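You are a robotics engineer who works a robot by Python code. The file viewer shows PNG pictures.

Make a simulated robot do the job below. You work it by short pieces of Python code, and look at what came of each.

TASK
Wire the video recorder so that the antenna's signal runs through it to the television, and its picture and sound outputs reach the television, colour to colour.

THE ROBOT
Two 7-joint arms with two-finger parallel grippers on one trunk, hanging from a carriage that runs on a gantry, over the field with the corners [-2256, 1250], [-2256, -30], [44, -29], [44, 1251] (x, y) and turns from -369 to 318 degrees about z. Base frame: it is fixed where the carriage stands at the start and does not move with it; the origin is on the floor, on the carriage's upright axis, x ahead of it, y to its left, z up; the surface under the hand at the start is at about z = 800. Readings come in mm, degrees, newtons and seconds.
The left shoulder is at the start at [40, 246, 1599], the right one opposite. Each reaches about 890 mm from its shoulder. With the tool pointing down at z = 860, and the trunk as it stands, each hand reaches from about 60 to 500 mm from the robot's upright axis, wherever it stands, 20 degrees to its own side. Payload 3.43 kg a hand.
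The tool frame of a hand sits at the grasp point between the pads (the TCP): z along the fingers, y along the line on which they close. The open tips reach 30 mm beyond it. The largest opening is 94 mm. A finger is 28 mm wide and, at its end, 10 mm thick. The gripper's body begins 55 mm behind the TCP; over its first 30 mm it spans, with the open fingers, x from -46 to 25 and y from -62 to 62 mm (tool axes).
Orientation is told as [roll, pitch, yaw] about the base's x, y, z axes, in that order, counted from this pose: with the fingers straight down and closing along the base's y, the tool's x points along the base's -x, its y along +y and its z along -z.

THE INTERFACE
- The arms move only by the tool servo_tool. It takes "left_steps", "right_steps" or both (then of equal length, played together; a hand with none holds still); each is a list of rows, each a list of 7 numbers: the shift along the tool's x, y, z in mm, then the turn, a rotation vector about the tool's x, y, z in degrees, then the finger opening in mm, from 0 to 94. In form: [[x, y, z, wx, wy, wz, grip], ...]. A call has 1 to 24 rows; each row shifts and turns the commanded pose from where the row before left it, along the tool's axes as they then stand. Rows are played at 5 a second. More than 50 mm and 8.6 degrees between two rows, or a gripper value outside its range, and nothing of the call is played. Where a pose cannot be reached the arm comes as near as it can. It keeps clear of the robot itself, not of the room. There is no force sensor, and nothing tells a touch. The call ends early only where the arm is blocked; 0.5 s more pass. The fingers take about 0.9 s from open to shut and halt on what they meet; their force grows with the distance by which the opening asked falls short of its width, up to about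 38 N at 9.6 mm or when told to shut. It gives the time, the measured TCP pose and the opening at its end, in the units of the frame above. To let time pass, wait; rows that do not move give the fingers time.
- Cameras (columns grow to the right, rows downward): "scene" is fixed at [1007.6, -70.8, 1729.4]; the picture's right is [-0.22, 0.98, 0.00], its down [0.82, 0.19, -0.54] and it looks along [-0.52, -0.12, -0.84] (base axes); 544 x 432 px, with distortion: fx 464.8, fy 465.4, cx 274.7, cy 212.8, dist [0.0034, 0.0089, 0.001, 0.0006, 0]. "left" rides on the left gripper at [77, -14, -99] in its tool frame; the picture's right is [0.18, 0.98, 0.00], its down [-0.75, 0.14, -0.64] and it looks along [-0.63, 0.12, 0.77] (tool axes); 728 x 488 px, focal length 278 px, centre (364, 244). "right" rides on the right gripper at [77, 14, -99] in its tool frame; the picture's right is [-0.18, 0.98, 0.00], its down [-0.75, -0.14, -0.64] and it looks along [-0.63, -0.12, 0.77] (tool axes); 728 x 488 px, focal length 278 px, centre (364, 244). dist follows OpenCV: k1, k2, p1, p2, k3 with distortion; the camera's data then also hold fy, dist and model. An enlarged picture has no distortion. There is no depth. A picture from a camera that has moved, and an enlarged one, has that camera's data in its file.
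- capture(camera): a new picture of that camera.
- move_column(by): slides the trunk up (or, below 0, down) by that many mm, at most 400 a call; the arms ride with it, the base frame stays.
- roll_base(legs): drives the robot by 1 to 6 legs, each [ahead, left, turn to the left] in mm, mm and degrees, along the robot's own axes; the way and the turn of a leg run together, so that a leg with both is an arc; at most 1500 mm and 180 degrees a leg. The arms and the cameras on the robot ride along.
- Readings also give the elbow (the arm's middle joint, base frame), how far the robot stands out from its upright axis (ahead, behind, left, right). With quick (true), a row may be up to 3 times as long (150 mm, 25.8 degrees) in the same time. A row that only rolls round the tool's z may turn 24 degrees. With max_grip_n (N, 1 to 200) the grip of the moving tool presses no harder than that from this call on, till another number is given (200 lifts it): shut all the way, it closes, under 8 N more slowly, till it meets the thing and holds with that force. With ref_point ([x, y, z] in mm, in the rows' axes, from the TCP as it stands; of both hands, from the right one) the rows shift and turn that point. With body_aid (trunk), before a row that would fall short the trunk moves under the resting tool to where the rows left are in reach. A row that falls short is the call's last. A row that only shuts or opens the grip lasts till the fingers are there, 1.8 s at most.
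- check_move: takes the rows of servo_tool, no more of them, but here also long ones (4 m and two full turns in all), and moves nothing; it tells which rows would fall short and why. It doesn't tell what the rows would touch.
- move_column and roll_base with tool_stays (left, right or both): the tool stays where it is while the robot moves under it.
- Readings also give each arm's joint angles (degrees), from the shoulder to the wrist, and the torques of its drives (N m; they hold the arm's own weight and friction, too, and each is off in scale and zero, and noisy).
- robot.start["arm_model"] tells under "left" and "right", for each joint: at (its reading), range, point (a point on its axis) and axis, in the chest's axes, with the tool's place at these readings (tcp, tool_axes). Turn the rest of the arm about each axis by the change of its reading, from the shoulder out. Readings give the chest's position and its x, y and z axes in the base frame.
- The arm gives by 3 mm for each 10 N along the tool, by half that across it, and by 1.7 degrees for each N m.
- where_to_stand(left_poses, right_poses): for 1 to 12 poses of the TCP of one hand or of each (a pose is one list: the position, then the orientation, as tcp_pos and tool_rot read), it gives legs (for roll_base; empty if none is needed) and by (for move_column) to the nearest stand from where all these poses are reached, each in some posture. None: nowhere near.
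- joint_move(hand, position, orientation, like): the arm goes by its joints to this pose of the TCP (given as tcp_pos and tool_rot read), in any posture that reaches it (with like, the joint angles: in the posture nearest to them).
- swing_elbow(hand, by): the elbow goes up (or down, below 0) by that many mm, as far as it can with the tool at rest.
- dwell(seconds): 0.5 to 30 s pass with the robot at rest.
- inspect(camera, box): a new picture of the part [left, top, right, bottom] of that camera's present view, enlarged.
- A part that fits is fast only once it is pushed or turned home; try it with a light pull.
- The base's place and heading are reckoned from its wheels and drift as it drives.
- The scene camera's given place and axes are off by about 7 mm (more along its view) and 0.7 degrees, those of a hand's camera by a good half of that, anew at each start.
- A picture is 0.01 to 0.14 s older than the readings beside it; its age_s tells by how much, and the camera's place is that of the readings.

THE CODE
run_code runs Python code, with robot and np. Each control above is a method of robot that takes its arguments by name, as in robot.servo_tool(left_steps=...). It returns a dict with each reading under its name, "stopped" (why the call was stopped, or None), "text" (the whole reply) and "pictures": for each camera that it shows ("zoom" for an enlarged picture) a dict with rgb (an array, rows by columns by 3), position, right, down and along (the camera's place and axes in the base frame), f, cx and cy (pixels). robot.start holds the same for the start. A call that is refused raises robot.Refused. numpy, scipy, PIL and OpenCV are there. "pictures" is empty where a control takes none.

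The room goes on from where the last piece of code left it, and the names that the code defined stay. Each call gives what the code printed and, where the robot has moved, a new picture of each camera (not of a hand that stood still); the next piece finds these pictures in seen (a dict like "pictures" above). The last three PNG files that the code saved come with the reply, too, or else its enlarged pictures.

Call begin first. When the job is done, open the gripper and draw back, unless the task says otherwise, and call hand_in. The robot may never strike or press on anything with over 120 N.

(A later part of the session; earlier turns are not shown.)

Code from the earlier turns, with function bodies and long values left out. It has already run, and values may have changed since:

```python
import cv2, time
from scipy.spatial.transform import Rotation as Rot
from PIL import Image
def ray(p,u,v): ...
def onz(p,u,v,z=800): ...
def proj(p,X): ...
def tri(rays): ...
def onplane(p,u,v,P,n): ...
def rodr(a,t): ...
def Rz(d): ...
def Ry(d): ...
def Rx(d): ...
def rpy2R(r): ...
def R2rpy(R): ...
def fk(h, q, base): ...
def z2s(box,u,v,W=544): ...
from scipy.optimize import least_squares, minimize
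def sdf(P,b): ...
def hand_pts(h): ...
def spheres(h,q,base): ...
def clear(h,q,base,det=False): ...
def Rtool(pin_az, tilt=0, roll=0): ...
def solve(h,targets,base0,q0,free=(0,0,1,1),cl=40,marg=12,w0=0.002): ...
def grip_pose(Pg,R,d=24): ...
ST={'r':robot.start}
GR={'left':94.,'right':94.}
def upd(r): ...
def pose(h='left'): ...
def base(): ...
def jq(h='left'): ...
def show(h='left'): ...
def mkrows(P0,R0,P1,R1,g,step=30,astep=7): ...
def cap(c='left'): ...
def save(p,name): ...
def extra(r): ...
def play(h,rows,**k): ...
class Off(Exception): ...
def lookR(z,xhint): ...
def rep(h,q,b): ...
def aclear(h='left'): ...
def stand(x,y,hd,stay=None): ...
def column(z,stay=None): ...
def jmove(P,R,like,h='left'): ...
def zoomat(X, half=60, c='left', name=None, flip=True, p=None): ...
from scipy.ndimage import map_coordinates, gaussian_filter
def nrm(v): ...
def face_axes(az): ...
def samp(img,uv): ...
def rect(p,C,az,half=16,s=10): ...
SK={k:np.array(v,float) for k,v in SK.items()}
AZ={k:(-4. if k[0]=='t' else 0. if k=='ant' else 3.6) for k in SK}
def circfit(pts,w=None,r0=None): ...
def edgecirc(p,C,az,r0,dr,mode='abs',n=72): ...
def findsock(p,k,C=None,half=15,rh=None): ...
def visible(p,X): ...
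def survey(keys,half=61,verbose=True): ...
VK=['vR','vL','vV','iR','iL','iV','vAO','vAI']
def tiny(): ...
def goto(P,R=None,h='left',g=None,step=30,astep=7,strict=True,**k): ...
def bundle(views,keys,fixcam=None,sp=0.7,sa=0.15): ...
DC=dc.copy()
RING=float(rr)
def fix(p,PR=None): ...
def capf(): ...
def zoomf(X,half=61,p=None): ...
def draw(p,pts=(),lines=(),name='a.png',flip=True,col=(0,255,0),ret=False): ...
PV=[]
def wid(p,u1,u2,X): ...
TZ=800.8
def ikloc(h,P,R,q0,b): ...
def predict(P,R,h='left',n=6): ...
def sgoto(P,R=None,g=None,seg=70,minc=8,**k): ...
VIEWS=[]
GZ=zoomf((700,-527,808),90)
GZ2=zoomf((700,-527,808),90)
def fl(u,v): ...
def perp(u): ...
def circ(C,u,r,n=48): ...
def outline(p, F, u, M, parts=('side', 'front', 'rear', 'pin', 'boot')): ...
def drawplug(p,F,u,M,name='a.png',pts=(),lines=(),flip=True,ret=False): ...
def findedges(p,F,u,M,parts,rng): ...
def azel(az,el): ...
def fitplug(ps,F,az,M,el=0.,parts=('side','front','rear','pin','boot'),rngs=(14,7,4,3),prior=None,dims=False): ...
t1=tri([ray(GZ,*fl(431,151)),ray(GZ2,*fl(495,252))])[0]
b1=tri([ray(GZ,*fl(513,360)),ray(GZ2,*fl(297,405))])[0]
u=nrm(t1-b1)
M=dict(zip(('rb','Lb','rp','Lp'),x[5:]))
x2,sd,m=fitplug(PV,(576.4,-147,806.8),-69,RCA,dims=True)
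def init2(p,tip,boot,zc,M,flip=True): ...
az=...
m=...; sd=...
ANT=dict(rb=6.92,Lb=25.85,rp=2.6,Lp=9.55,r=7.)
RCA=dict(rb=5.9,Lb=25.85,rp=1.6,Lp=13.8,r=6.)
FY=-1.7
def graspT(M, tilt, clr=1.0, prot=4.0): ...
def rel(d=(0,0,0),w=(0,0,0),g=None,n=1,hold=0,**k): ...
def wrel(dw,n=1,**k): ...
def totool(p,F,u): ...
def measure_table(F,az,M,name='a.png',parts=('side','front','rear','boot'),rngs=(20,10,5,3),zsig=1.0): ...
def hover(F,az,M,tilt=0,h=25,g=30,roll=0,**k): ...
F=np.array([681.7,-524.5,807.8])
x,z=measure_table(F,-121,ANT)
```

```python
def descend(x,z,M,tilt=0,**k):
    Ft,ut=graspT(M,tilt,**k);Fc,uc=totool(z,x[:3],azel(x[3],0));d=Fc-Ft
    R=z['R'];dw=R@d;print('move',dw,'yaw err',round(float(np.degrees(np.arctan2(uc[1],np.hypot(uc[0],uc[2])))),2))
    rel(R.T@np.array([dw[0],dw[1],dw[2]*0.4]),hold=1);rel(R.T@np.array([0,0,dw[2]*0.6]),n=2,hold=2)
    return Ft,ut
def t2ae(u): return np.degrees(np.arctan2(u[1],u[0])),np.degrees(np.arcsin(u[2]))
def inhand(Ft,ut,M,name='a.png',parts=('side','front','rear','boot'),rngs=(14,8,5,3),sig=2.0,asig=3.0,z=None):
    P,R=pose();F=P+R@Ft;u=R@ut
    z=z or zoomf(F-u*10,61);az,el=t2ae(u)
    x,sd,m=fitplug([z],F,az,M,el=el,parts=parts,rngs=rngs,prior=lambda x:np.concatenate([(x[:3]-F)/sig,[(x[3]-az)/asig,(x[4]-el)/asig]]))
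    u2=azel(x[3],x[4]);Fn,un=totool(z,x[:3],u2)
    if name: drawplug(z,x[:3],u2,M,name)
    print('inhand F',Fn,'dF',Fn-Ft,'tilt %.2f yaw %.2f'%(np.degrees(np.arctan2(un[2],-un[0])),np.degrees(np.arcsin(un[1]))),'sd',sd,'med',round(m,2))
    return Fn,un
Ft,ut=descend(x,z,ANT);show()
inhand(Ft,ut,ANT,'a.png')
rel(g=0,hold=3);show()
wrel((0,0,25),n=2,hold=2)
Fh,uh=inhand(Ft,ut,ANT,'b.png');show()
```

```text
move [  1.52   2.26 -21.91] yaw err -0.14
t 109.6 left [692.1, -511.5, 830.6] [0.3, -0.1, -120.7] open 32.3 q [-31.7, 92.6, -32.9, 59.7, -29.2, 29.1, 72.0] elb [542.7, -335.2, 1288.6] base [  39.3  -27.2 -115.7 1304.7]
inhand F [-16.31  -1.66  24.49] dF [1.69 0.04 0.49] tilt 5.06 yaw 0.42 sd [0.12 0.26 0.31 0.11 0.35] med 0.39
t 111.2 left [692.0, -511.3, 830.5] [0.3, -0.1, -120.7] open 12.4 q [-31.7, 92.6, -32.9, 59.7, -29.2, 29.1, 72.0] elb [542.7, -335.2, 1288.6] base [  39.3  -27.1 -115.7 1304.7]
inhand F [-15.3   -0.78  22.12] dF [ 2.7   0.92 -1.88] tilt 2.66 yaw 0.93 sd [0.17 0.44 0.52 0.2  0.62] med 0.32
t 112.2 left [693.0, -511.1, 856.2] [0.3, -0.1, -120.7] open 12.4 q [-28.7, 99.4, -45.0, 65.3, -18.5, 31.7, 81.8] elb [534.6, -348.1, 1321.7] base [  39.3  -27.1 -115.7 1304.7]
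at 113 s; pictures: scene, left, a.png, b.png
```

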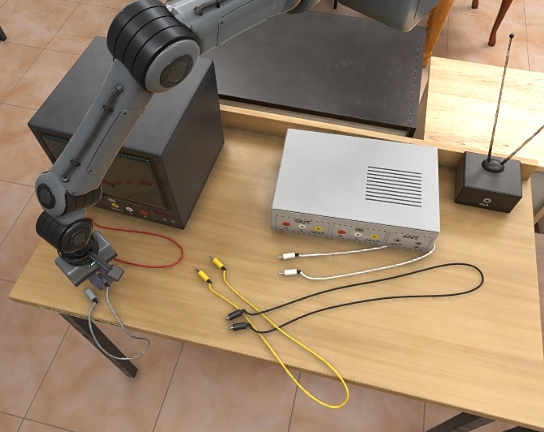

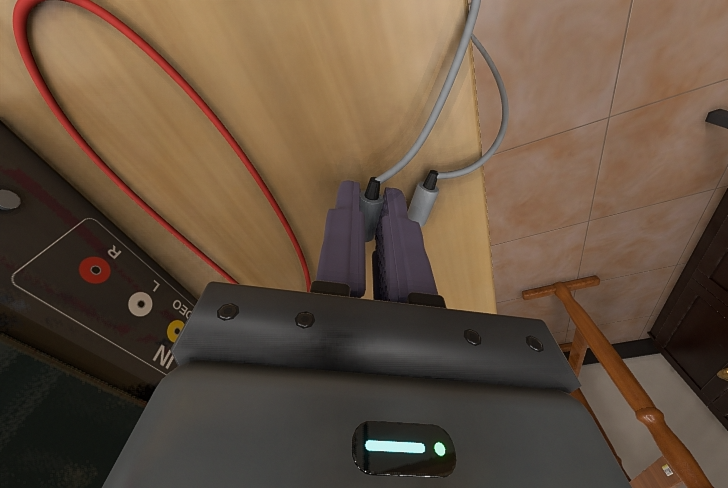

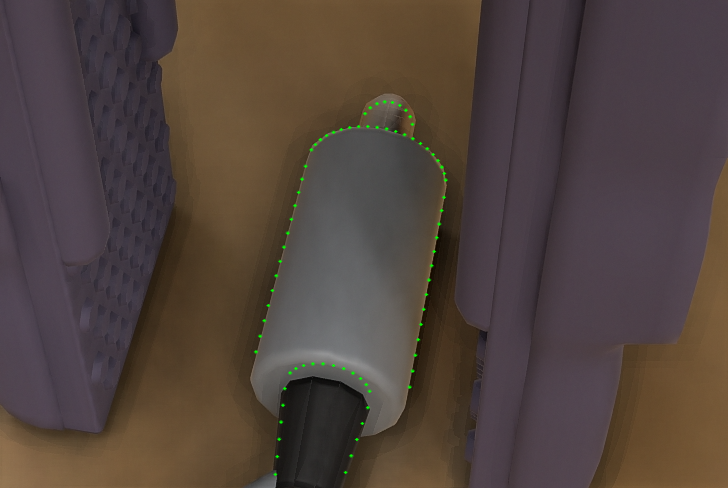

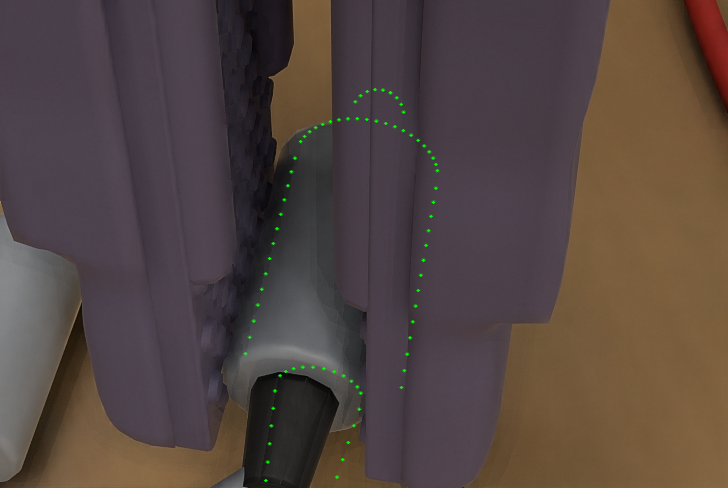

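```python
def fmask(p,dil=5):
    I=cv2.GaussianBlur(p['rgb'].astype(np.float32),(0,0),1.5);s=I.sum(2)+15
    m=((I[...,2]-I[...,1])/s>0.022)&((I[...,0]-I[...,1])/s>0.003)&((I[...,0]-I[...,2])/s<0.10)
    m=cv2.morphologyEx(m.astype(np.uint8),cv2.MORPH_OPEN,np.ones((5,5),np.uint8))
    m=cv2.morphologyEx(m,cv2.MORPH_CLOSE,np.ones((9,9),np.uint8))
    return cv2.dilate(m,np.ones((dil,dil),np.uint8))>0
ANT.update(b0=4.1,b1=2.9,bl=10.);RCA.update(b0=3.7,b1=2.7,bl=10.)
def outline(p,F,u,M,parts=('side','front','rear','pin','boot','low','end')):
    o=np.array(p['position']);out={}
    w=o-F;wp=w-u*(w@u);d=np.linalg.norm(wp);e1=wp/d;e2=np.cross(u,e1)
    def rim(s,r,a0,a1,n): 
        t=np.radians(np.linspace(a0,a1,n))[:,None];return F+u*s+r*(np.cos(t)*e1+np.sin(t)*e2),-np.sin(t)*e1+np.cos(t)*e2
    def sides(s0,s1,r0,r1,n):
        X=[];T=[]
        for sg in(1,-1):
            for t in np.linspace(0,1,n):
                r=r0+(r1-r0)*t;c=np.clip(r/d+(r1-r0)/(s1-s0)*((w@u)-(s0+(s1-s0)*t))/d,-1,1)
                e=c*e1+sg*np.sqrt(1-c*c)*e2
                X.append(F+u*(s0+(s1-s0)*t)+r*e);T.append(nrm(u*(s1-s0)+(r1-r0)*e))
        return np.array(X),np.array(T)
    rb,Lb,rp,Lp,b0,b1,bl=[M[k] for k in('rb','Lb','rp','Lp','b0','b1','bl')]
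    behind=(w@u)<0
    if 'side' in parts: out['side']=sides(-Lb+2,-1,rb,rb,14)
    if 'front' in parts: out['front']=rim(0,rb,-80,80,33) if behind else rim(0,rb,100,260,33)
    if 'rear' in parts: out['rear']=rim(-Lb,b0,-80,80,17)
    if 'low' in parts:
        a=rim(-Lb+0.7,rb-0.15,100,135,5);b=rim(-Lb+0.7,rb-0.15,225,260,5);out['low']=(np.vstack([a[0],b[0]]),np.vstack([a[1],b[1]]))
    if 'end' in parts: out['end']=rim(-Lb-bl,b1,110,250,11)
    if 'pin' in parts:
        c=F+u*(Lp-rp);v=nrm(o-c);f1=nrm(u-v*(u@v));f2=np.cross(v,f1);t=np.radians(np.linspace(-70,70,9))[:,None]
        out['tip']=(c+rp*(np.cos(t)*f1+np.sin(t)*f2),-np.sin(t)*f1+np.cos(t)*f2)
    if 'boot' in parts: out['boot']=sides(-Lb-bl+0.7,-Lb-0.7,b1+(b0-b1)*0.07,b0-(b0-b1)*0.07,7)
    return out
_fe=findedges
def findedges(p,F,u,M,parts,rng):
    E=_fe(p,F,u,M,parts,rng)
    if 'fm' not in p: p['fm']=fmask(p)
    O=outline(p,F,u,M,parts);H,W=p['fm'].shape
    def inm(uv): return p['fm'][np.clip(uv[:,1].astype(int),0,H-1),np.clip(uv[:,0].astype(int),0,W-1)]
    return {k:(uv,n,w*~inm(uv)*~inm(proj(p,O[k][0]))) for k,(uv,n,w) in E.items()}
def fitplug(ps,F,az,M,el=0.,parts=('side','front','rear','boot'),rngs=(14,7,4,3),prior=None,dims=()):
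    x=np.array(list(F)+[az,el]+[M[k] for k in dims],float)
    def un(x): return x[:3],azel(x[3],x[4]),{**M,**dict(zip(dims,x[5:]))}
    for rng in rngs:
        Es=[findedges(p,*un(x),parts,rng) for p in ps];x0=x.copy()
        def f(x):
            res=[]
            for p,E in zip(ps,Es):
                O=outline(p,*un(x),parts)
                for k,(uv,n,w) in E.items(): res.append(((proj(p,O[k][0])-uv)*n).sum(1)*w)
            res=np.concatenate(res);fs=max(1,rng/3);res=np.sign(res)*fs*np.sqrt(np.log1p((res/fs)**2))
            return np.concatenate([res,(x-x0)*0.05]+([prior(x)] if prior else []))
        s=least_squares(f,x,x_scale=1.0,diff_step=None);x=s.x
    sd=np.sqrt(np.diag(np.linalg.pinv(s.jac.T@s.jac)));r=np.abs(s.fun[:-len(x)]);r=r[r>0]
    return x,sd,float(np.median(r))
ALL=('side','front','rear','boot','low','end')
for p,F0 in((z,x[:3]),(GZ,(681.7,-523.5,807.8)),(GZ2,(681.7,-525.8,807.8))):
    xx,sd,m=fitplug([p],F0,-121,ANT,parts=ALL,rngs=(6,4,3),dims=('rb','Lb','b0','b1','bl'),prior=lambda x:np.array([(x[2]-807.6)*30,x[4]*10]));print(xx,m)
for p in PV:
    xx,sd,m=fitplug([p],(576.4,-147,806.8),-69.5,RCA,parts=ALL,rngs=(8,4,3),dims=('rb','Lb','b0','b1','bl'),prior=lambda x:np.array([(x[2]-806.6)*30,x[4]*10]));print(xx,m)
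P,R=pose();ZH=zoomf(P+R@np.array([0,0,24]),61)
im=ZH['rgb'].copy();im[fmask(ZH)]//=3;Image.fromarray(im[::-1,::-1]).save('a.png')
```

```text
[ 680.65 -523.99  807.6  -120.89   -0.04    6.91   25.78    3.92    2.54    9.82] 0.2264813354679077
[ 681.57 -523.61  807.6  -120.86   -0.02    6.9    25.89    3.84    2.55    9.83] 0.1091428084132329
[ 681.8  -525.91  807.6  -120.9    -0.02    6.94   25.99    3.81    2.69    9.4 ] 0.14035426689242111
[ 576.29 -146.62  806.6   -69.61   -0.01    5.9    25.97    3.81    2.58   10.49] 0.11975748118592401
[ 576.29 -147.33  806.6   -69.45   -0.02    5.89   25.9     3.84    2.69    9.85] 0.08010160790221077
[ 576.35 -146.7   806.6   -69.56   -0.03    5.93   25.85    3.91    2.64    9.76] 0.19376686470907242
at 113 s; pictures: a.png
```

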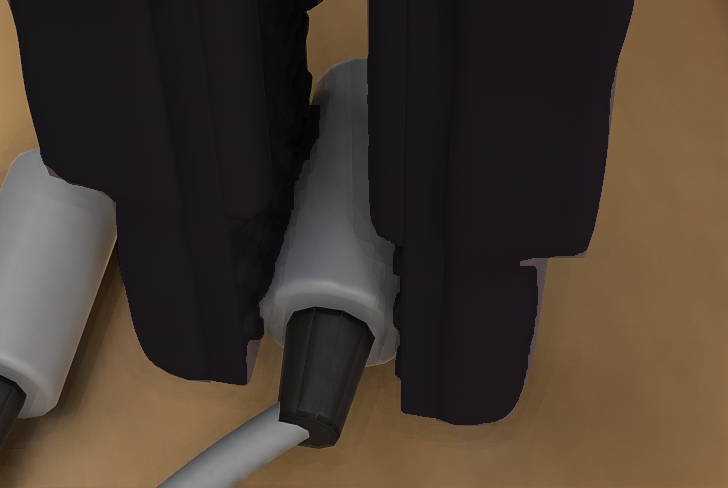

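```python
for M in(ANT,RCA): M.update(b0=3.85,b1=2.62,bl=9.85,Lb=25.9)
def inhand(Ft,ut,M,name='a.png',parts=ALL,rngs=(14,8,5,3),sig=1.5,asig=2.0,z=None,ysig=0.3):
    P,R=pose() if z is None else (z['P'],z['R']);F=P+R@Ft;u=R@ut
    z=z or zoomf(F-u*18,61);az,el=t2ae(u)
    def prior(x):
        un=R.T@azel(x[3],x[4]);return np.concatenate([(x[:3]-F)/sig,[np.degrees(un[1]-ut[1])/ysig,(np.degrees(np.arctan2(un[2],-un[0])-np.arctan2(ut[2],-ut[0])))/asig]])
    x,sd,m=fitplug([z],F,az,M,el=el,parts=parts,rngs=rngs,prior=prior)
    u2=azel(x[3],x[4]);Fn,un=totool(z,x[:3],u2)
    if name: drawplug(z,x[:3],u2,M,name)
    print('inhand F',Fn,'dF',Fn-Ft,'tilt %.2f yaw %.2f'%(np.degrees(np.arctan2(un[2],-un[0])),np.degrees(np.arcsin(un[1]))),'sd',sd,'med',round(m,2))
    return Fn,un
Fh,uh=inhand(np.array([-17.5,0.3,24]),np.array([-1.,0,0]),ANT,z=ZH)
Fh,uh=inhand(np.array([-17.5,0.3,24]),np.array([-1.,0,0]),ANT,z=ZH,sig=5,asig=10,ysig=3,name='b.png')
```

```text
inhand F [-15.73   0.99  23.72] dF [ 1.77  0.69 -0.28] tilt 1.37 yaw 0.00 sd [0.08 0.19 0.24 0.14 0.28] med 0.27
inhand F [-15.72   0.96  23.71] dF [ 1.78  0.66 -0.29] tilt 1.37 yaw -0.04 sd [0.09 0.19 0.25 0.16 0.3 ] med 0.29
at 113 s; pictures: a.png, b.png
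```

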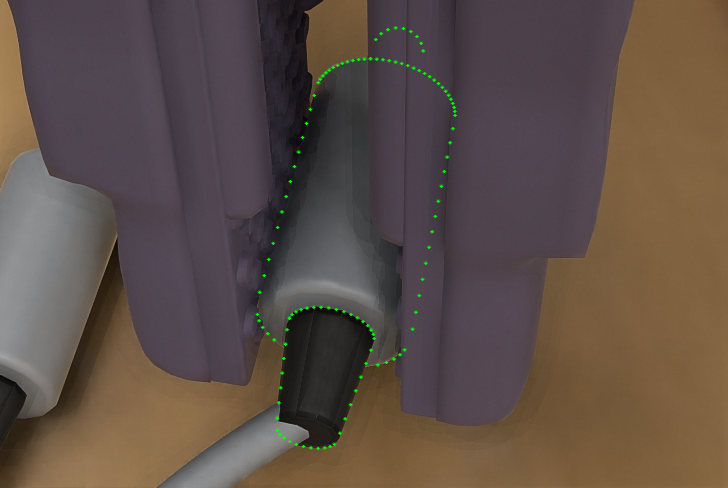

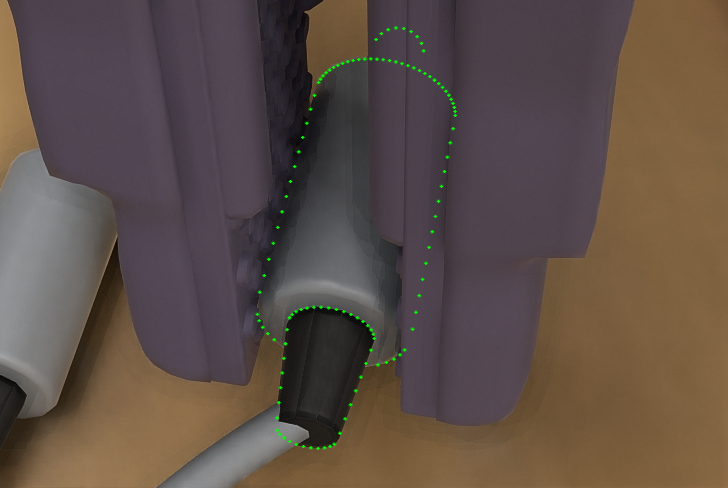

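```python
np.set_printoptions(precision=3)
def mount(c,P,R): return R.T@(np.array(c['position'])-P),R.T@np.stack([c['right'],c['down'],c['along']],1)
for V in VIEWS: 
    a,b=mount(V['cam'],V['P'],V['R']);print(a,b[:,2],b[:,0])
r=robot.capture(camera='left');print(r.keys());print(r['text'])
print(ST['r']['left_tcp_pos'],r.get('left_tcp_pos'),r['pictures']['left']['position'])
r=robot.inspect(camera='left',box=[300,150,422,232]);print(r.keys(),r['text'],r['pictures']['zoom']['position'])
a,b=mount(r['pictures']['zoom'],*pose());print(a,b)
np.set_printoptions(precision=2);tiny()
```

```text
[ 78.236 -14.922 -98.124] [-0.633  0.118  0.765] [0.184 0.983 0.001]
[ 78.    -15.62  -99.805] [-0.631  0.119  0.767] [ 0.185  0.983 -0.   ]
[ 78.656 -13.921 -97.616] [-0.63   0.118  0.768] [0.184 0.983 0.   ]
[ 78.829 -14.294 -99.555] [-0.63   0.116  0.768] [0.184 0.983 0.002]
[ 78.675 -14.935 -97.616] [-0.631  0.119  0.767] [ 0.185  0.983 -0.001]
dict_keys(['stopped', 'text', 'taken', 'pictures'])
taken
[693.0, -511.1, 856.2] None [ 721.1 -437.3  954.5]
dict_keys(['stopped', 'text', '5.95 times; it has an f, cx and cy of its own', 'pictures']) 5.95 times; it has an f, cx and cy of its own [ 721.1 -437.3  954.5]
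[ 77.632 -13.001 -98.505] [[ 0.185 -0.754 -0.63 ]
 [ 0.983  0.143  0.116]
 [ 0.003 -0.641  0.768]]
at 113 s; pictures: t.png
```

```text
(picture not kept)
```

```python
def orth(M): U,_,Vt=np.linalg.svd(M);return U@Vt
MR=orth(np.mean([mount(V['cam'],V['P'],V['R'])[1] for V in VIEWS],0));MT=np.array([77.3,-14.2,-98.8])
def fix(p,PR=None):
    P0,R0=PR or pose();q=dict(p)
    R=orth(R0+np.stack([p['right'],p['down'],p['along']],1)@MR.T);P=(P0+np.array(p['position'])-R@MT)/2
    M=R@Rot.from_rotvec(DC[3:],degrees=True).as_matrix()@MR
    q['position']=P+R@(MT+DC[:3]);q['right'],q['down'],q['along']=M.T;q['P']=P;q['R']=R;return q
FY=-0.2
P,R=pose();ZH=zoomf(P+R@np.array([0,0,20]),70)
Fh,uh=inhand(np.array([-16,-0.2,23.5]),np.array([-1.,0,0]),ANT,z=ZH,name=None)
def fingers(z,w):
    return [[z['P']+z['R']@np.array(c) for c in[(14,FY+s*w,0),(14,FY+s*w,30),(-14,FY+s*w,30),(-14,FY+s*w,0)]] for s in(1,-1)]
draw(ZH,lines=fingers(ZH,7))
```

```text
inhand F [-16.28   0.13  23.37] dF [-0.28  0.33 -0.13] tilt 1.16 yaw -0.03 sd [0.09 0.21 0.27 0.15 0.31] med 0.31
at 113 s; pictures: a.png
```

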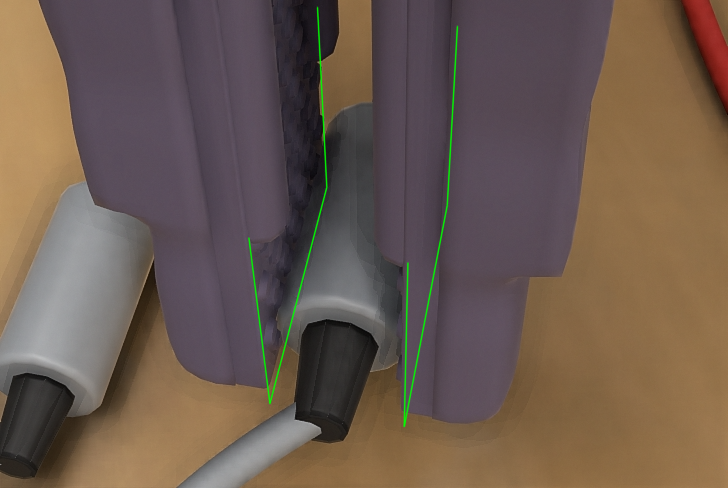

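```python
P,R=pose()
sgoto((690,-470,1000),R,step=15);show()
column(1450);show();tiny()
```

```text
t 115.2 left [691.0, -468.3, 1002.1] [0.3, -0.1, -120.7] open 12.4 q [-11.2, 124.7, -75.3, 87.7, -1.1, 36.0, 92.6] elb [493.4, -331.9, 1464.0] base [  39.7  -25.6 -115.7 1301.3]

t 117.5 left [688.9, -468.9, 1149.6] [0.3, -0.1, -120.7] open 12.4 q [-12.6, 124.7, -75.3, 87.7, 0.6, 35.9, 93.6] elb [490.0, -337.1, 1613.4] base [  40.8  -27.4 -115.7 1451.1]
at 118 s; pictures: scene, right, left, t.png
```

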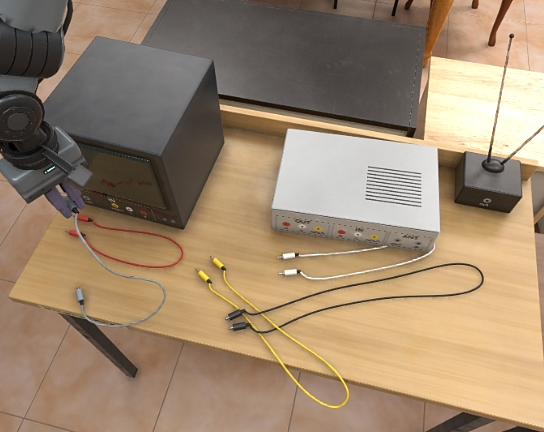

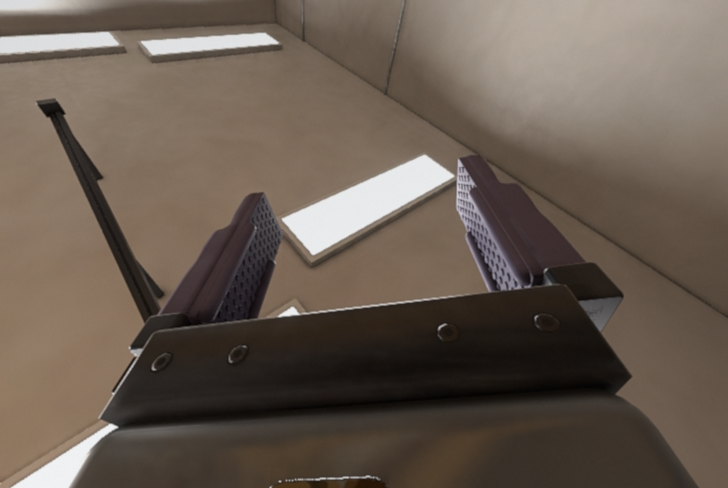

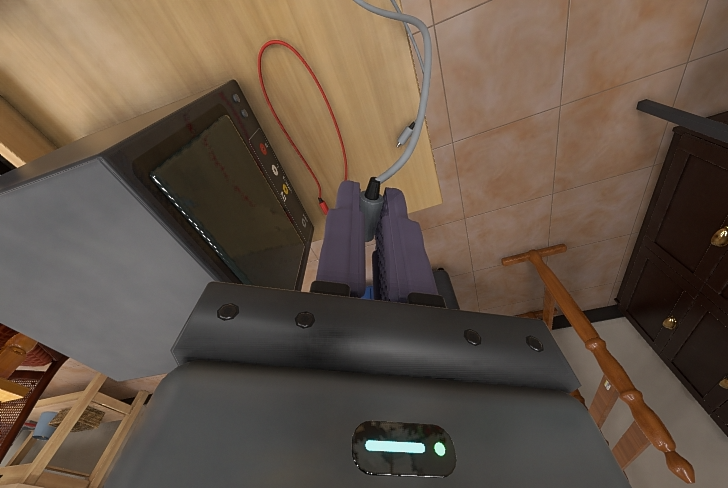

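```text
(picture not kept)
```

```python
P,R=pose()
sgoto((640,-420,1150),R,step=12);show()
column(1600);show()
P,R=pose()
sgoto((650,-380,1400),R,step=12);show();tiny()
```

```text
t 119.3 left [641.8, -420.7, 1151.5] [0.3, -0.1, -120.7] open 12.4 q [-9.0, 131.3, -79.7, 103.5, 1.5, 27.0, 92.4] elb [475.9, -320.5, 1649.3] base [  40.9  -27.3 -115.7 1451.1]

t 121.9 left [640.8, -421.5, 1300.0] [0.3, -0.1, -120.7] open 12.4 q [-9.8, 131.2, -79.5, 103.5, 2.2, 26.8, 92.8] elb [473.8, -326.5, 1796.9] base [  38.5  -25.7 -115.7 1600.1]
t 124.5 left [651.5, -379.8, 1400.5] [0.3, -0.2, -120.7] open 12.4 q [-5.3, 145.4, -89.2, 108.9, 6.2, 36.1, 89.3] elb [431.9, -286.7, 1861.2] base [  40.2  -26.2 -115.7 1601.3]
at 125 s; pictures: scene, right, left, t.png
```

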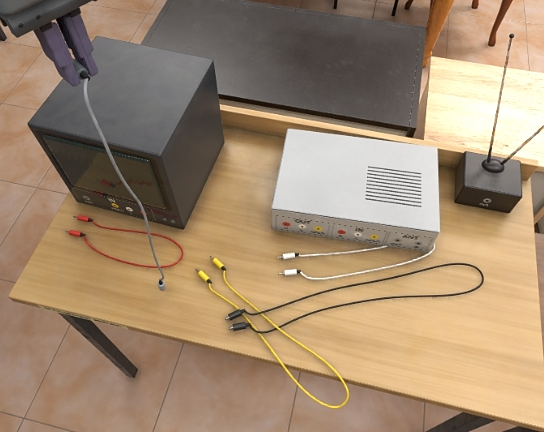

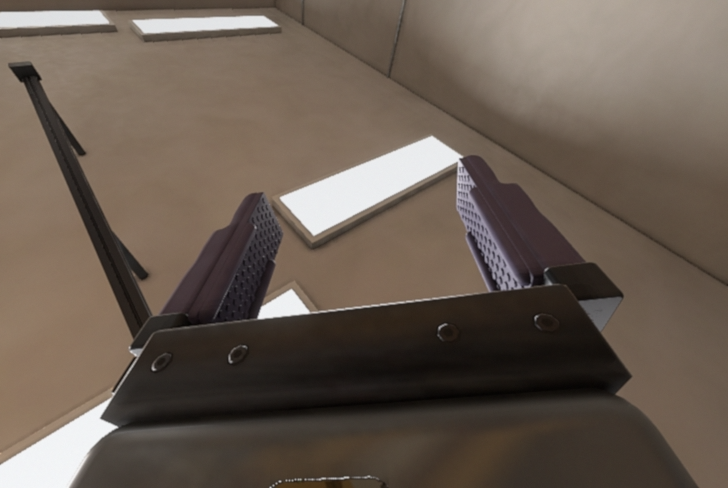

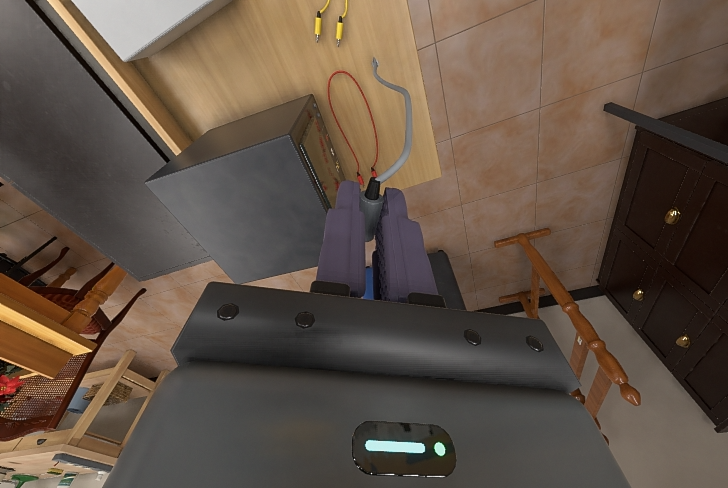

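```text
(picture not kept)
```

```python
print(tri([ray(seen['scene'],162,286),ray(fix(seen['left']),376,62)]))
r=upd(robot.roll_base(legs=[[0,0,28]]));show()
P,R=pose()
sgoto((740,-90,1390),Rtool(-90,0,35),step=12,astep=4);show()
upd(robot.dwell(seconds=1))
P,R=pose();ps=cap('scene');zs=zoomat(P+R@np.array([0,0,18]),46,c='scene',p=ps);save(zs,'a.png')
print({a:b for a,b in zs.items() if a!='rgb'})
```

```text
(array([ 676.56, -388.69,  824.42]), [0.25, 0.25])
t 129.6 left [747.0, -44.7, 1400.0] [0.2, -0.1, -92.1] open 12.4 q [-5.4, 145.4, -89.1, 108.9, 6.1, 36.1, 89.3] elb [506.0, -68.1, 1863.2] base [  40.2  -26.2  -87.  1601.3]
sgoto halts before [ 743.5   -67.35 1395.  ] (400, 'rods') [ -2.29 147.   -84.12 121.24  -1.06  11.01  90.55] 27.442464146791124
Traceback (most recent call last):
  File "code42", line 5, in <module>
    sgoto((740,-90,1390),Rtool(-90,0,35),step=12,astep=4);show()
    ~~~~~^^^^^^^^^^^^^^^^^^^^^^^^^^^^^^^^^^^^^^^^^^^^^^^^
  File "code28", line 28, in sgoto
    if w[0]<minc or e>3: print('sgoto halts before',Pi,w,q,e);raise Off()
                                                              ^^^^^^^^^^^
Off
at 130 s; pictures: scene, right, left
```

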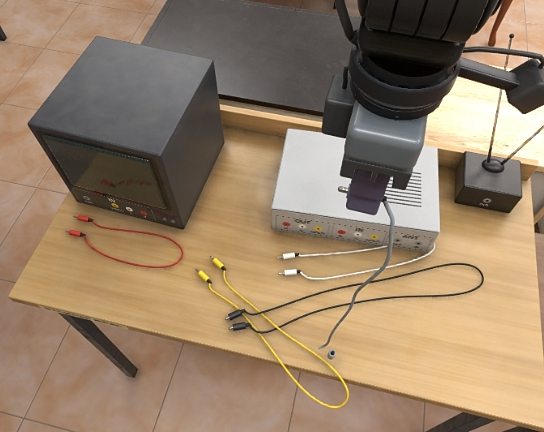

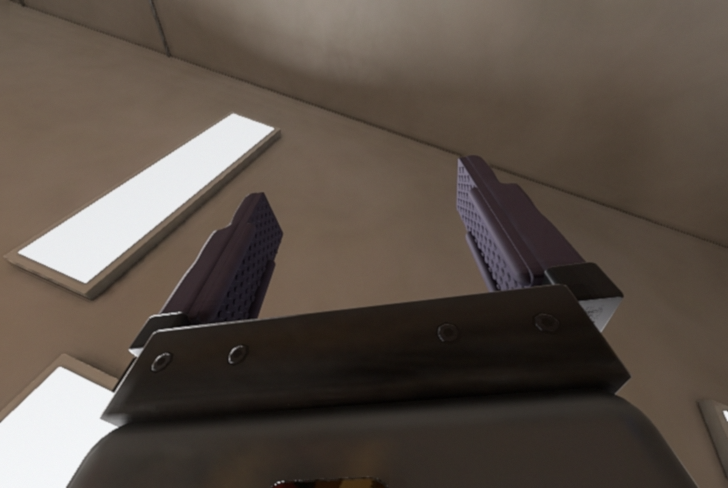

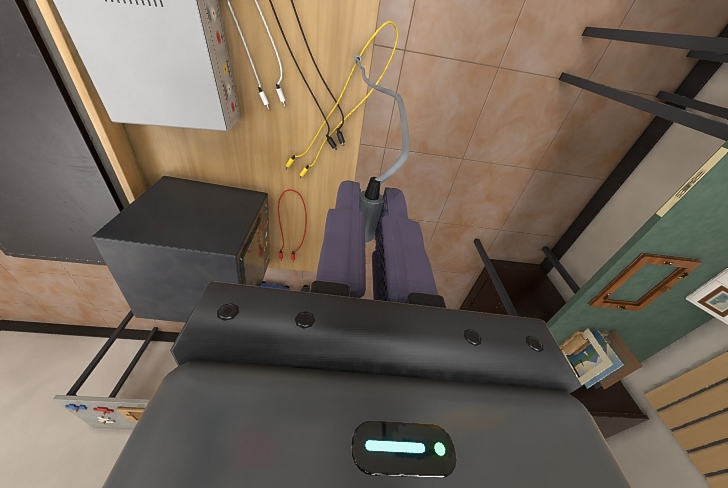

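```python
upd(robot.dwell(seconds=1))
P,R=pose();ps=cap('scene');zs=zoomat((366,196),46,c='scene');save(zs,'a.png')
zs2=zoomat((420,110),130,c='scene');save(zs2,'b.png')
print({a:b for a,b in zs.items() if a!='rgb'})
for c in[(14,-17,30),(-14,-17,30),(14,17,30),(-14,17,30),(-16.3-10,0,23.4),(-16.3,0,23.4),(-16.3+36,0,23)]: print(c,proj(zs,P+R@np.array(c)))
print(R)
```

```text
{'position': array([1007.6,  -70.8, 1729.4]), 'right': array([-0.22,  0.98,  0.  ]), 'down': array([ 0.82,  0.19, -0.54]), 'along': array([-0.52, -0.12, -0.84]), 'f': 2737.9, 'cx': -265.5, 'cy': 316.4, 'age_s': 0.08}
(14, -17, 30) [360.71 146.8 ]
(-14, -17, 30) [189.74 110.43]
(14, 17, 30) [330.19 317.49]
(-14, 17, 30) [152.42 278.09]
(-26.3, 0, 23.4) [100.67 151.9 ]
(-16.3, 0, 23.4) [162.9  165.33]
(19.7, 0, 23) [390.75 212.92]
[[ 0.04  1.    0.01]
 [ 1.   -0.04 -0.  ]
 [-0.    0.01 -1.  ]]
at 135 s; pictures: scene, a.png, b.png
```

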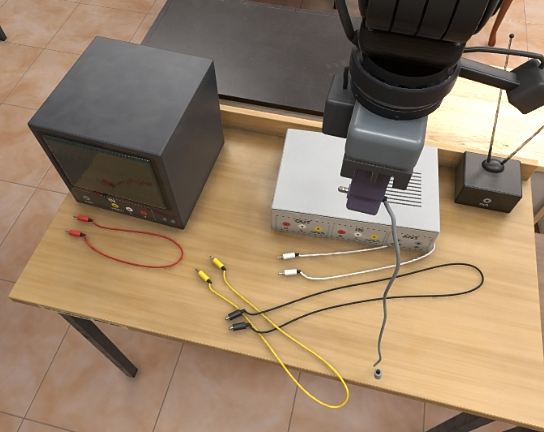

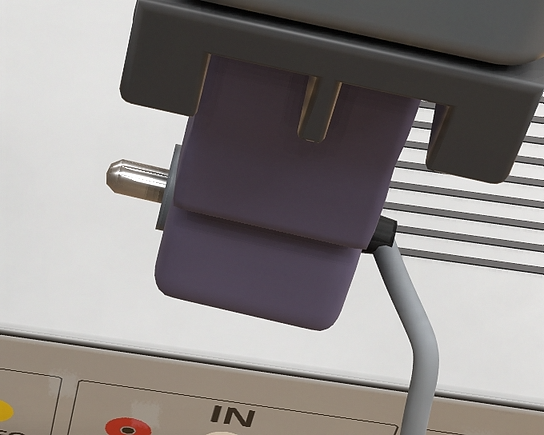

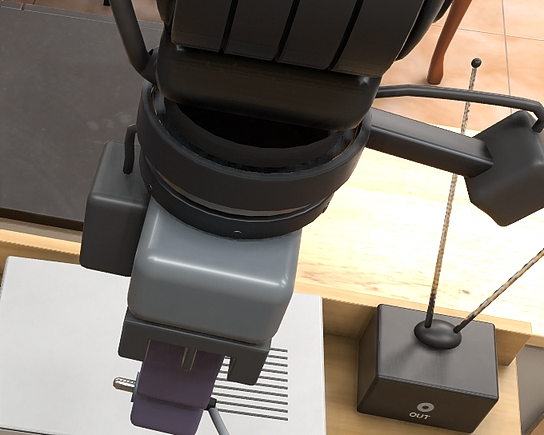

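```python
FX,FZ=-0.8,-1.2
P,R=pose();goto(P+[-40,0,0],R,step=10)
r=upd(robot.roll_base(legs=[[0,0,20]]));show()
upd(robot.dwell(seconds=2))
P,R=pose()
c,q,b=solve('left',[(np.array([640,200,1380.]),Rtool(-110))],base(),jq(),free=(0,0,0,0),w0=0.02);print(c,q)
goto((640,200,1385),Rtool(-110),step=10,astep=4);upd(robot.dwell(seconds=3));show();tiny()
```

```text
t 141.1 left [672.7, 183.1, 1400.5] [0.1, -0.1, -72.4] open 12.4 q [-42.3, 146.6, -97.5, 114.7, 53.0, 25.2, 105.4] elb [546.5, -46.6, 1802.0] base [  39.   -26.8  -67.1 1603. ]
2.819395472403077 [[-55.03 142.25 -99.12 118.08  64.95  17.33  65.16]]
t 149.3 left [641.3, 198.2, 1385.4] [0.0, 0.2, -110.1] open 12.4 q [-48.3, 143.8, -99.6, 119.1, 58.4, 19.9, 63.3] elb [559.9, -55.0, 1778.9] base [  39.   -26.8  -67.1 1603.5]
at 149 s; pictures: scene, right, left, t.png
```

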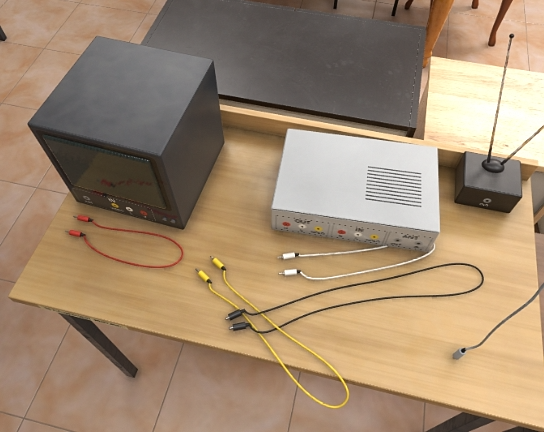

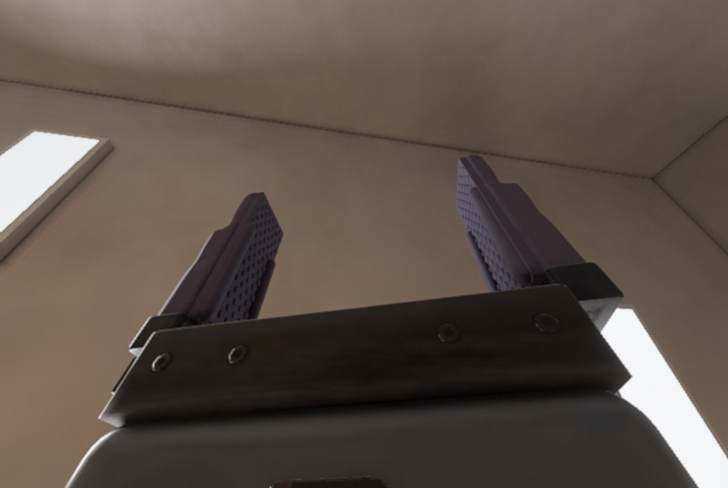

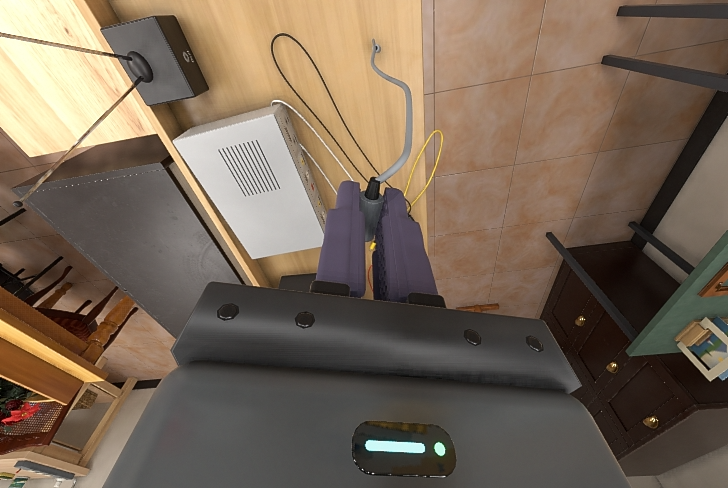

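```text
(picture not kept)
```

```python
sgoto((630,270,1280),Rtool(-120),step=12,astep=4)
sgoto((590,270,1120),Rtool(-150),step=15,astep=4);show()
column(1500);show()
sgoto((560,150,930),Rtool(-176),step=15,astep=4);show();print(aclear());tiny()
```

```text
t 154.8 left [589.8, 269.8, 1119.2] [-0.3, -0.2, -149.8] open 12.4 q [-45.3, 103.4, -74.6, 101.2, 30.1, 0.0, 11.3] elb [608.3, 124.1, 1632.8] base [  40.4  -26.9  -67.1 1605.1]

t 156.8 left [588.1, 268.9, 1015.9] [-0.3, -0.3, -149.8] open 12.4 q [-46.1, 103.6, -74.2, 101.4, 30.4, -0.1, 11.5] elb [608.2, 122.0, 1530.5] base [  40.8  -27.   -67.1 1498.7]
t 159.2 left [561.0, 148.7, 927.8] [-0.1, 0.1, -176.3] open 12.4 q [-38.1, 92.4, -53.2, 102.7, 1.3, -10.9, -17.7] elb [599.2, 154.7, 1478.9] base [  40.7  -27.1  -67.1 1498.7]
{}
at 159 s; pictures: scene, right, left, t.png
```

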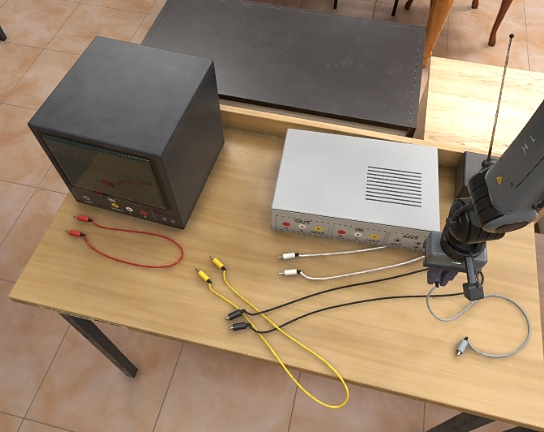

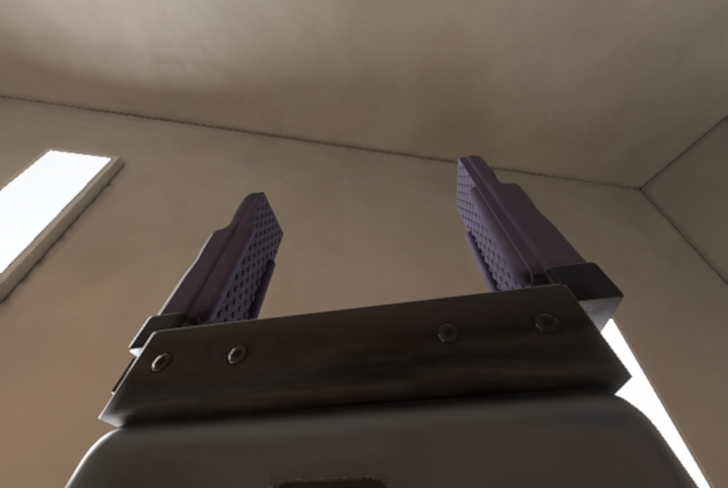

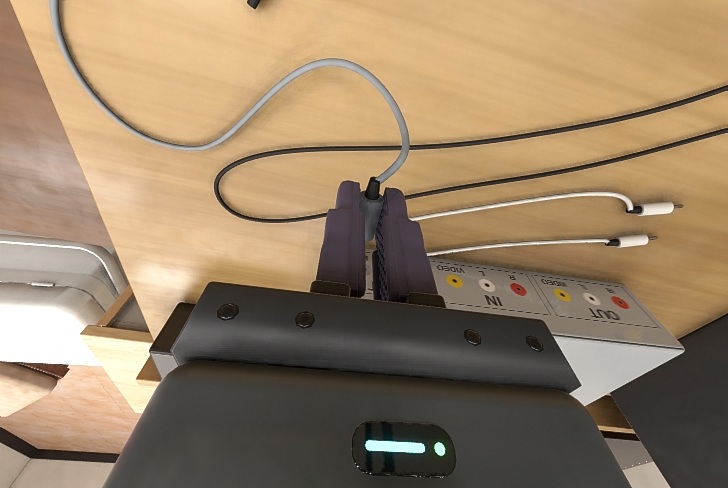

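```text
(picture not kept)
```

```python
BODY=np.zeros((488,728),np.uint8)
cv2.fillPoly(BODY,[np.array([(100,488),(145,345),(185,298),(206,280),(300,278),(445,292),(545,316),(584,385),(640,488)])],1)
def vismask(p): return ~(fmask(p,3)|(BODY>0))
def ringvis(p,vm,k,r=7.0):
    n,a,b=face_axes(AZ[k]);uv=proj(p,circ(SK[k],n,r,16))
    if uv[:,0].min()<3 or uv[:,0].max()>724 or uv[:,1].min()<3 or uv[:,1].max()>484: return False
    return bool(vm[uv[:,1].astype(int),uv[:,0].astype(int)].all())
USED=set()
def locate(target,keys,yawsig=0.15,nmax=5,half=15,upd_all=True,verbose=True):
    p=capf();vm=vismask(p);obs=[]
    for k in sorted(keys,key=lambda k:np.linalg.norm(SK[k]-SK[target])):
        if k in USED or not ringvis(p,vm,k): continue
        z=zoomf(SK[k],61,p=p);d=findsock(z,k,half=half)
        if d['sc']<0.55 or d['qh']<0.6: continue
        obs.append((k,z,d))
        if len(obs)>=nmax: break
    if not obs: print('no socket seen');return None
    C0=SK[target].copy();n,a,b=face_axes(AZ[target])
    def T(x,X): return C0+x[:3]+Rot.from_rotvec(x[3]*n+x[4]*b,degrees=True).apply(X-C0)
    def f(x):
        res=[]
        for k,z,d in obs:
            X=T(x,SK[k]);res+=list((proj(z,X)-d['uv'])/0.8)
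            if d['qr']>0.85: res.append((np.linalg.norm(X-z['position'])*d['rr']/np.linalg.norm(d['C']-z['position'])-RING)/0.035)
        return np.array(res+[x[3]/0.15,x[4]/yawsig]+list(x[:3]/20))
    s=least_squares(f,np.zeros(5));x=s.x;sd=np.sqrt(np.diag(np.linalg.pinv(s.jac.T@s.jac)))
    new={k:T(x,SK[k]) for k in keys}
    if yawsig>0.5:
        for k in keys: SK[k]=new[k];SK[k][2]=new[target][2];AZ[k]+=x[4]
    else:
        for k in keys: SK[k]=SK[k]+x[:3]
    if verbose: print('locate',target,[o[0] for o in obs],'shift',x,'sd',sd[:3],'rms %.2f'%np.sqrt(np.mean(s.fun**2)))
    return p,p['R'].T@(SK[target]-p['P'])
def alignR(k,ut,roll=0):
    tilt=np.degrees(np.arctan2(ut[2],-ut[0]));return Rtool(180+AZ[k],tilt,roll)
def tipT(Fh,uh,M): return Fh+uh*(M['Lp']+(0.45 if M is ANT else 0.2))
def prepose(k,Fh,uh,M,gap,side=0,up=0,roll=0):
    n,a,b=face_axes(AZ[k]);R=alignR(k,uh,roll);return SK[k]+n*gap+a*side+b*up-R@tipT(Fh,uh,M),R
locate('vAI',VK,yawsig=1.5,half=20)
print(SK['vAI'],AZ['vAI'])
P,R=prepose('vAI',Fh,uh,ANT,25,side=-36,up=3);sgoto(P,R,step=15);rel(hold=2);show();print(aclear())
p,St=locate('vAI',VK,yawsig=1.0);print(SK['vAI'],AZ['vAI'])
z=zoomf(SK['vAI']-[0,20,0],100);draw(z,lines=[circ(SK[k],face_axes(AZ[k])[0],RING) for k in VK])
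Fh,uh=inhand(Fh,uh,ANT,'b.png',rngs=(8,5,3))
```

```text
locate vAI ['iV', 'iL', 'iR', 'vV', 'vL'] shift [-1.26  1.2  -2.    0.   -0.07] sd [0.54 0.33 0.52] rms 0.29
[451.82 124.55 836.35] 3.9339647759785197
t 162.0 left [505.3, 93.9, 865.6] [0.0, -1.1, -176.1] open 12.4 q [-29.8, 76.3, -48.6, 98.9, -11.8, -19.7, -23.8] elb [568.9, 186.8, 1399.4] base [  40.8  -27.1  -67.1 1498.7]
{'vcr': (123, 36)}
locate vAI ['vAI', 'iV', 'iL', 'iR', 'vV'] shift [ 0.42 -0.33  1.91  0.14  0.09] sd [0.21 0.08 0.19] rms 0.32
[452.23 124.22 838.25] 4.020596063163926
inhand F [-16.21   0.37  23.44] dF [0.07 0.23 0.07] tilt 1.14 yaw 0.46 sd [0.18 0.1  0.24 0.15 0.29] med 0.3
at 162 s; pictures: scene, left, a.png, b.png
```

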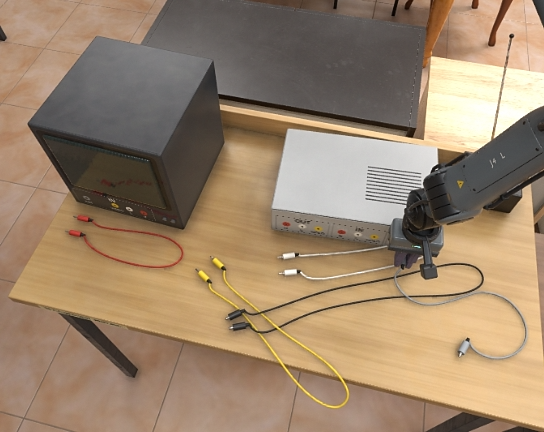

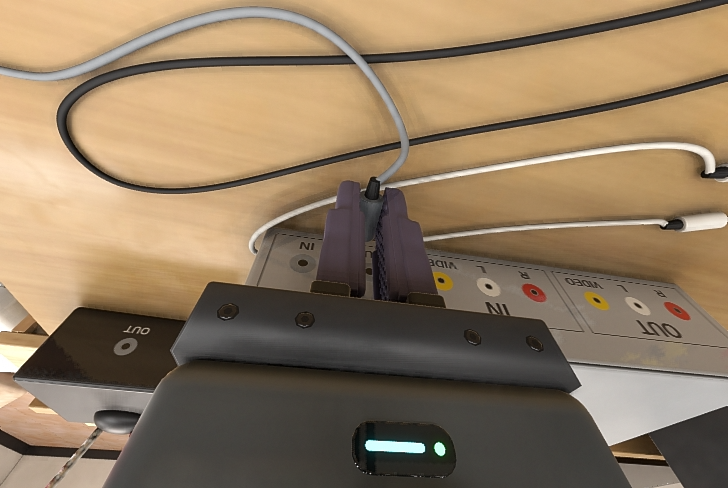

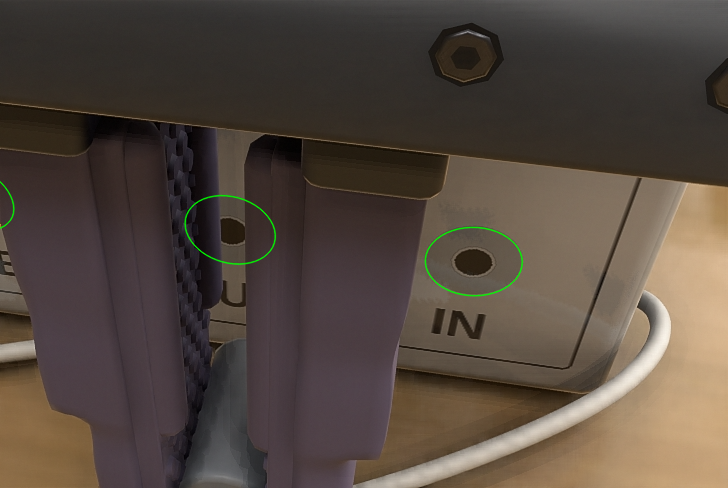

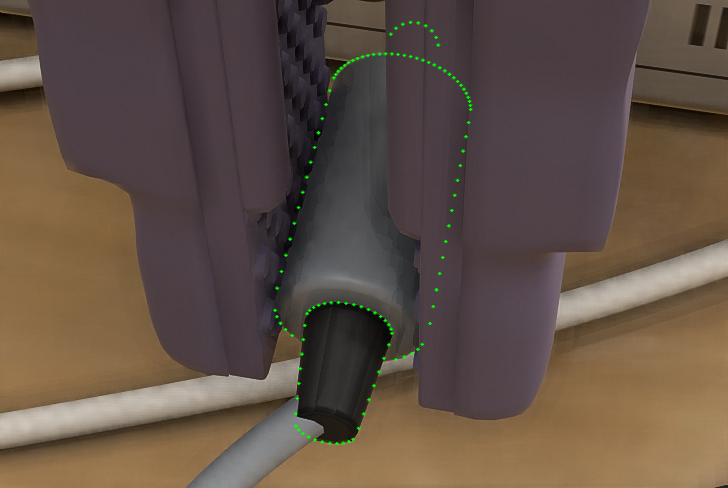

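```python
uh=nrm([uh[0],0,uh[2]]);Fh[1]=0.2
H=dict(F=Fh,u=uh,M=ANT)
def err(k,keys,verbose=False,**kw):
    p,St=locate(k,keys,verbose=verbose,half=6,**kw);n,a,b=face_axes(AZ[k]);A=np.array([n,a,b])
    e=A@(p['R']@(tipT(H['F'],H['u'],H['M'])-St));uw=A@(p['R']@H['u'])
    print('  gap %.2f side %.2f up %.2f | yaw %.2f pitch %.2f'%(*e,np.degrees(np.arcsin(uw[1])),np.degrees(np.arcsin(uw[2]))),'tcp',ST['r']['left_tcp_pos'])
    return e,p
def fmove(k,d,n=1,hold=2,**kw):
    nn,a,b=face_axes(AZ[k]);return wrel(nn*d[0]+a*d[1]+b*d[2],n=n,hold=hold,**kw)
def servo(k,keys,gap,tol=0.25,it=6,gain=1.0):
    for i in range(it):
        e,p=err(k,keys);d=np.array([gap,0,0])-e
        if np.hypot(d[1],d[2])<tol and abs(d[0])<0.8: break
        fmove(k,d*gain,n=int(np.ceil(np.linalg.norm(d)/12)))
    else: e,p=err(k,keys)
    return e,p
def view(k,keys,name='a.png',half=80):
    z=zoomf(SK[k]+face_axes(AZ[k])[0]*12,half);F=z['P']+z['R']@H['F'];u=z['R']@H['u']
    drawplug(z,F,u,H['M'],name,lines=[circ(SK[j],face_axes(AZ[j])[0],RING) for j in keys]+[circ(SK[k],face_axes(AZ[k])[0],2.2)])
P,R=prepose('vAI',Fh,uh,ANT,9);sgoto(P,R,step=12);rel(hold=2)
servo('vAI',VK,3.5);view('vAI',VK);show()
```

```text
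gap 8.34 side 1.62 up 0.81 | yaw 0.17 pitch -0.10 tcp [486.2, 127.5, 860.6]
  gap 4.25 side 0.44 up -0.03 | yaw 0.12 pitch -0.09 tcp [483.5, 125.9, 859.5]
  gap 3.32 side -0.52 up 0.00 | yaw 0.19 pitch -0.06 tcp [481.0, 124.3, 860.6]
  gap 3.51 side 0.37 up -0.98 | yaw 0.15 pitch -0.11 tcp [481.4, 125.1, 859.8]
  gap 3.66 side 0.48 up 0.06 | yaw 0.16 pitch -0.10 tcp [481.1, 126.5, 860.7]
  gap 3.80 side -0.59 up -0.03 | yaw 0.11 pitch -0.07 tcp [483.5, 124.9, 860.8]
  gap 2.68 side 0.26 up -0.02 | yaw 0.15 pitch -0.07 tcp [481.0, 125.9, 860.6]
t 168.1 left [481.0, 125.9, 860.6] [0.0, -1.1, -176.1] open 12.4 q [-33.6, 75.3, -51.1, 99.4, -5.1, -20.6, -26.1] elb [563.2, 196.8, 1396.7] base [  40.9  -27.1  -67.1 1498.7]
at 168 s; pictures: scene, left, a.png
```

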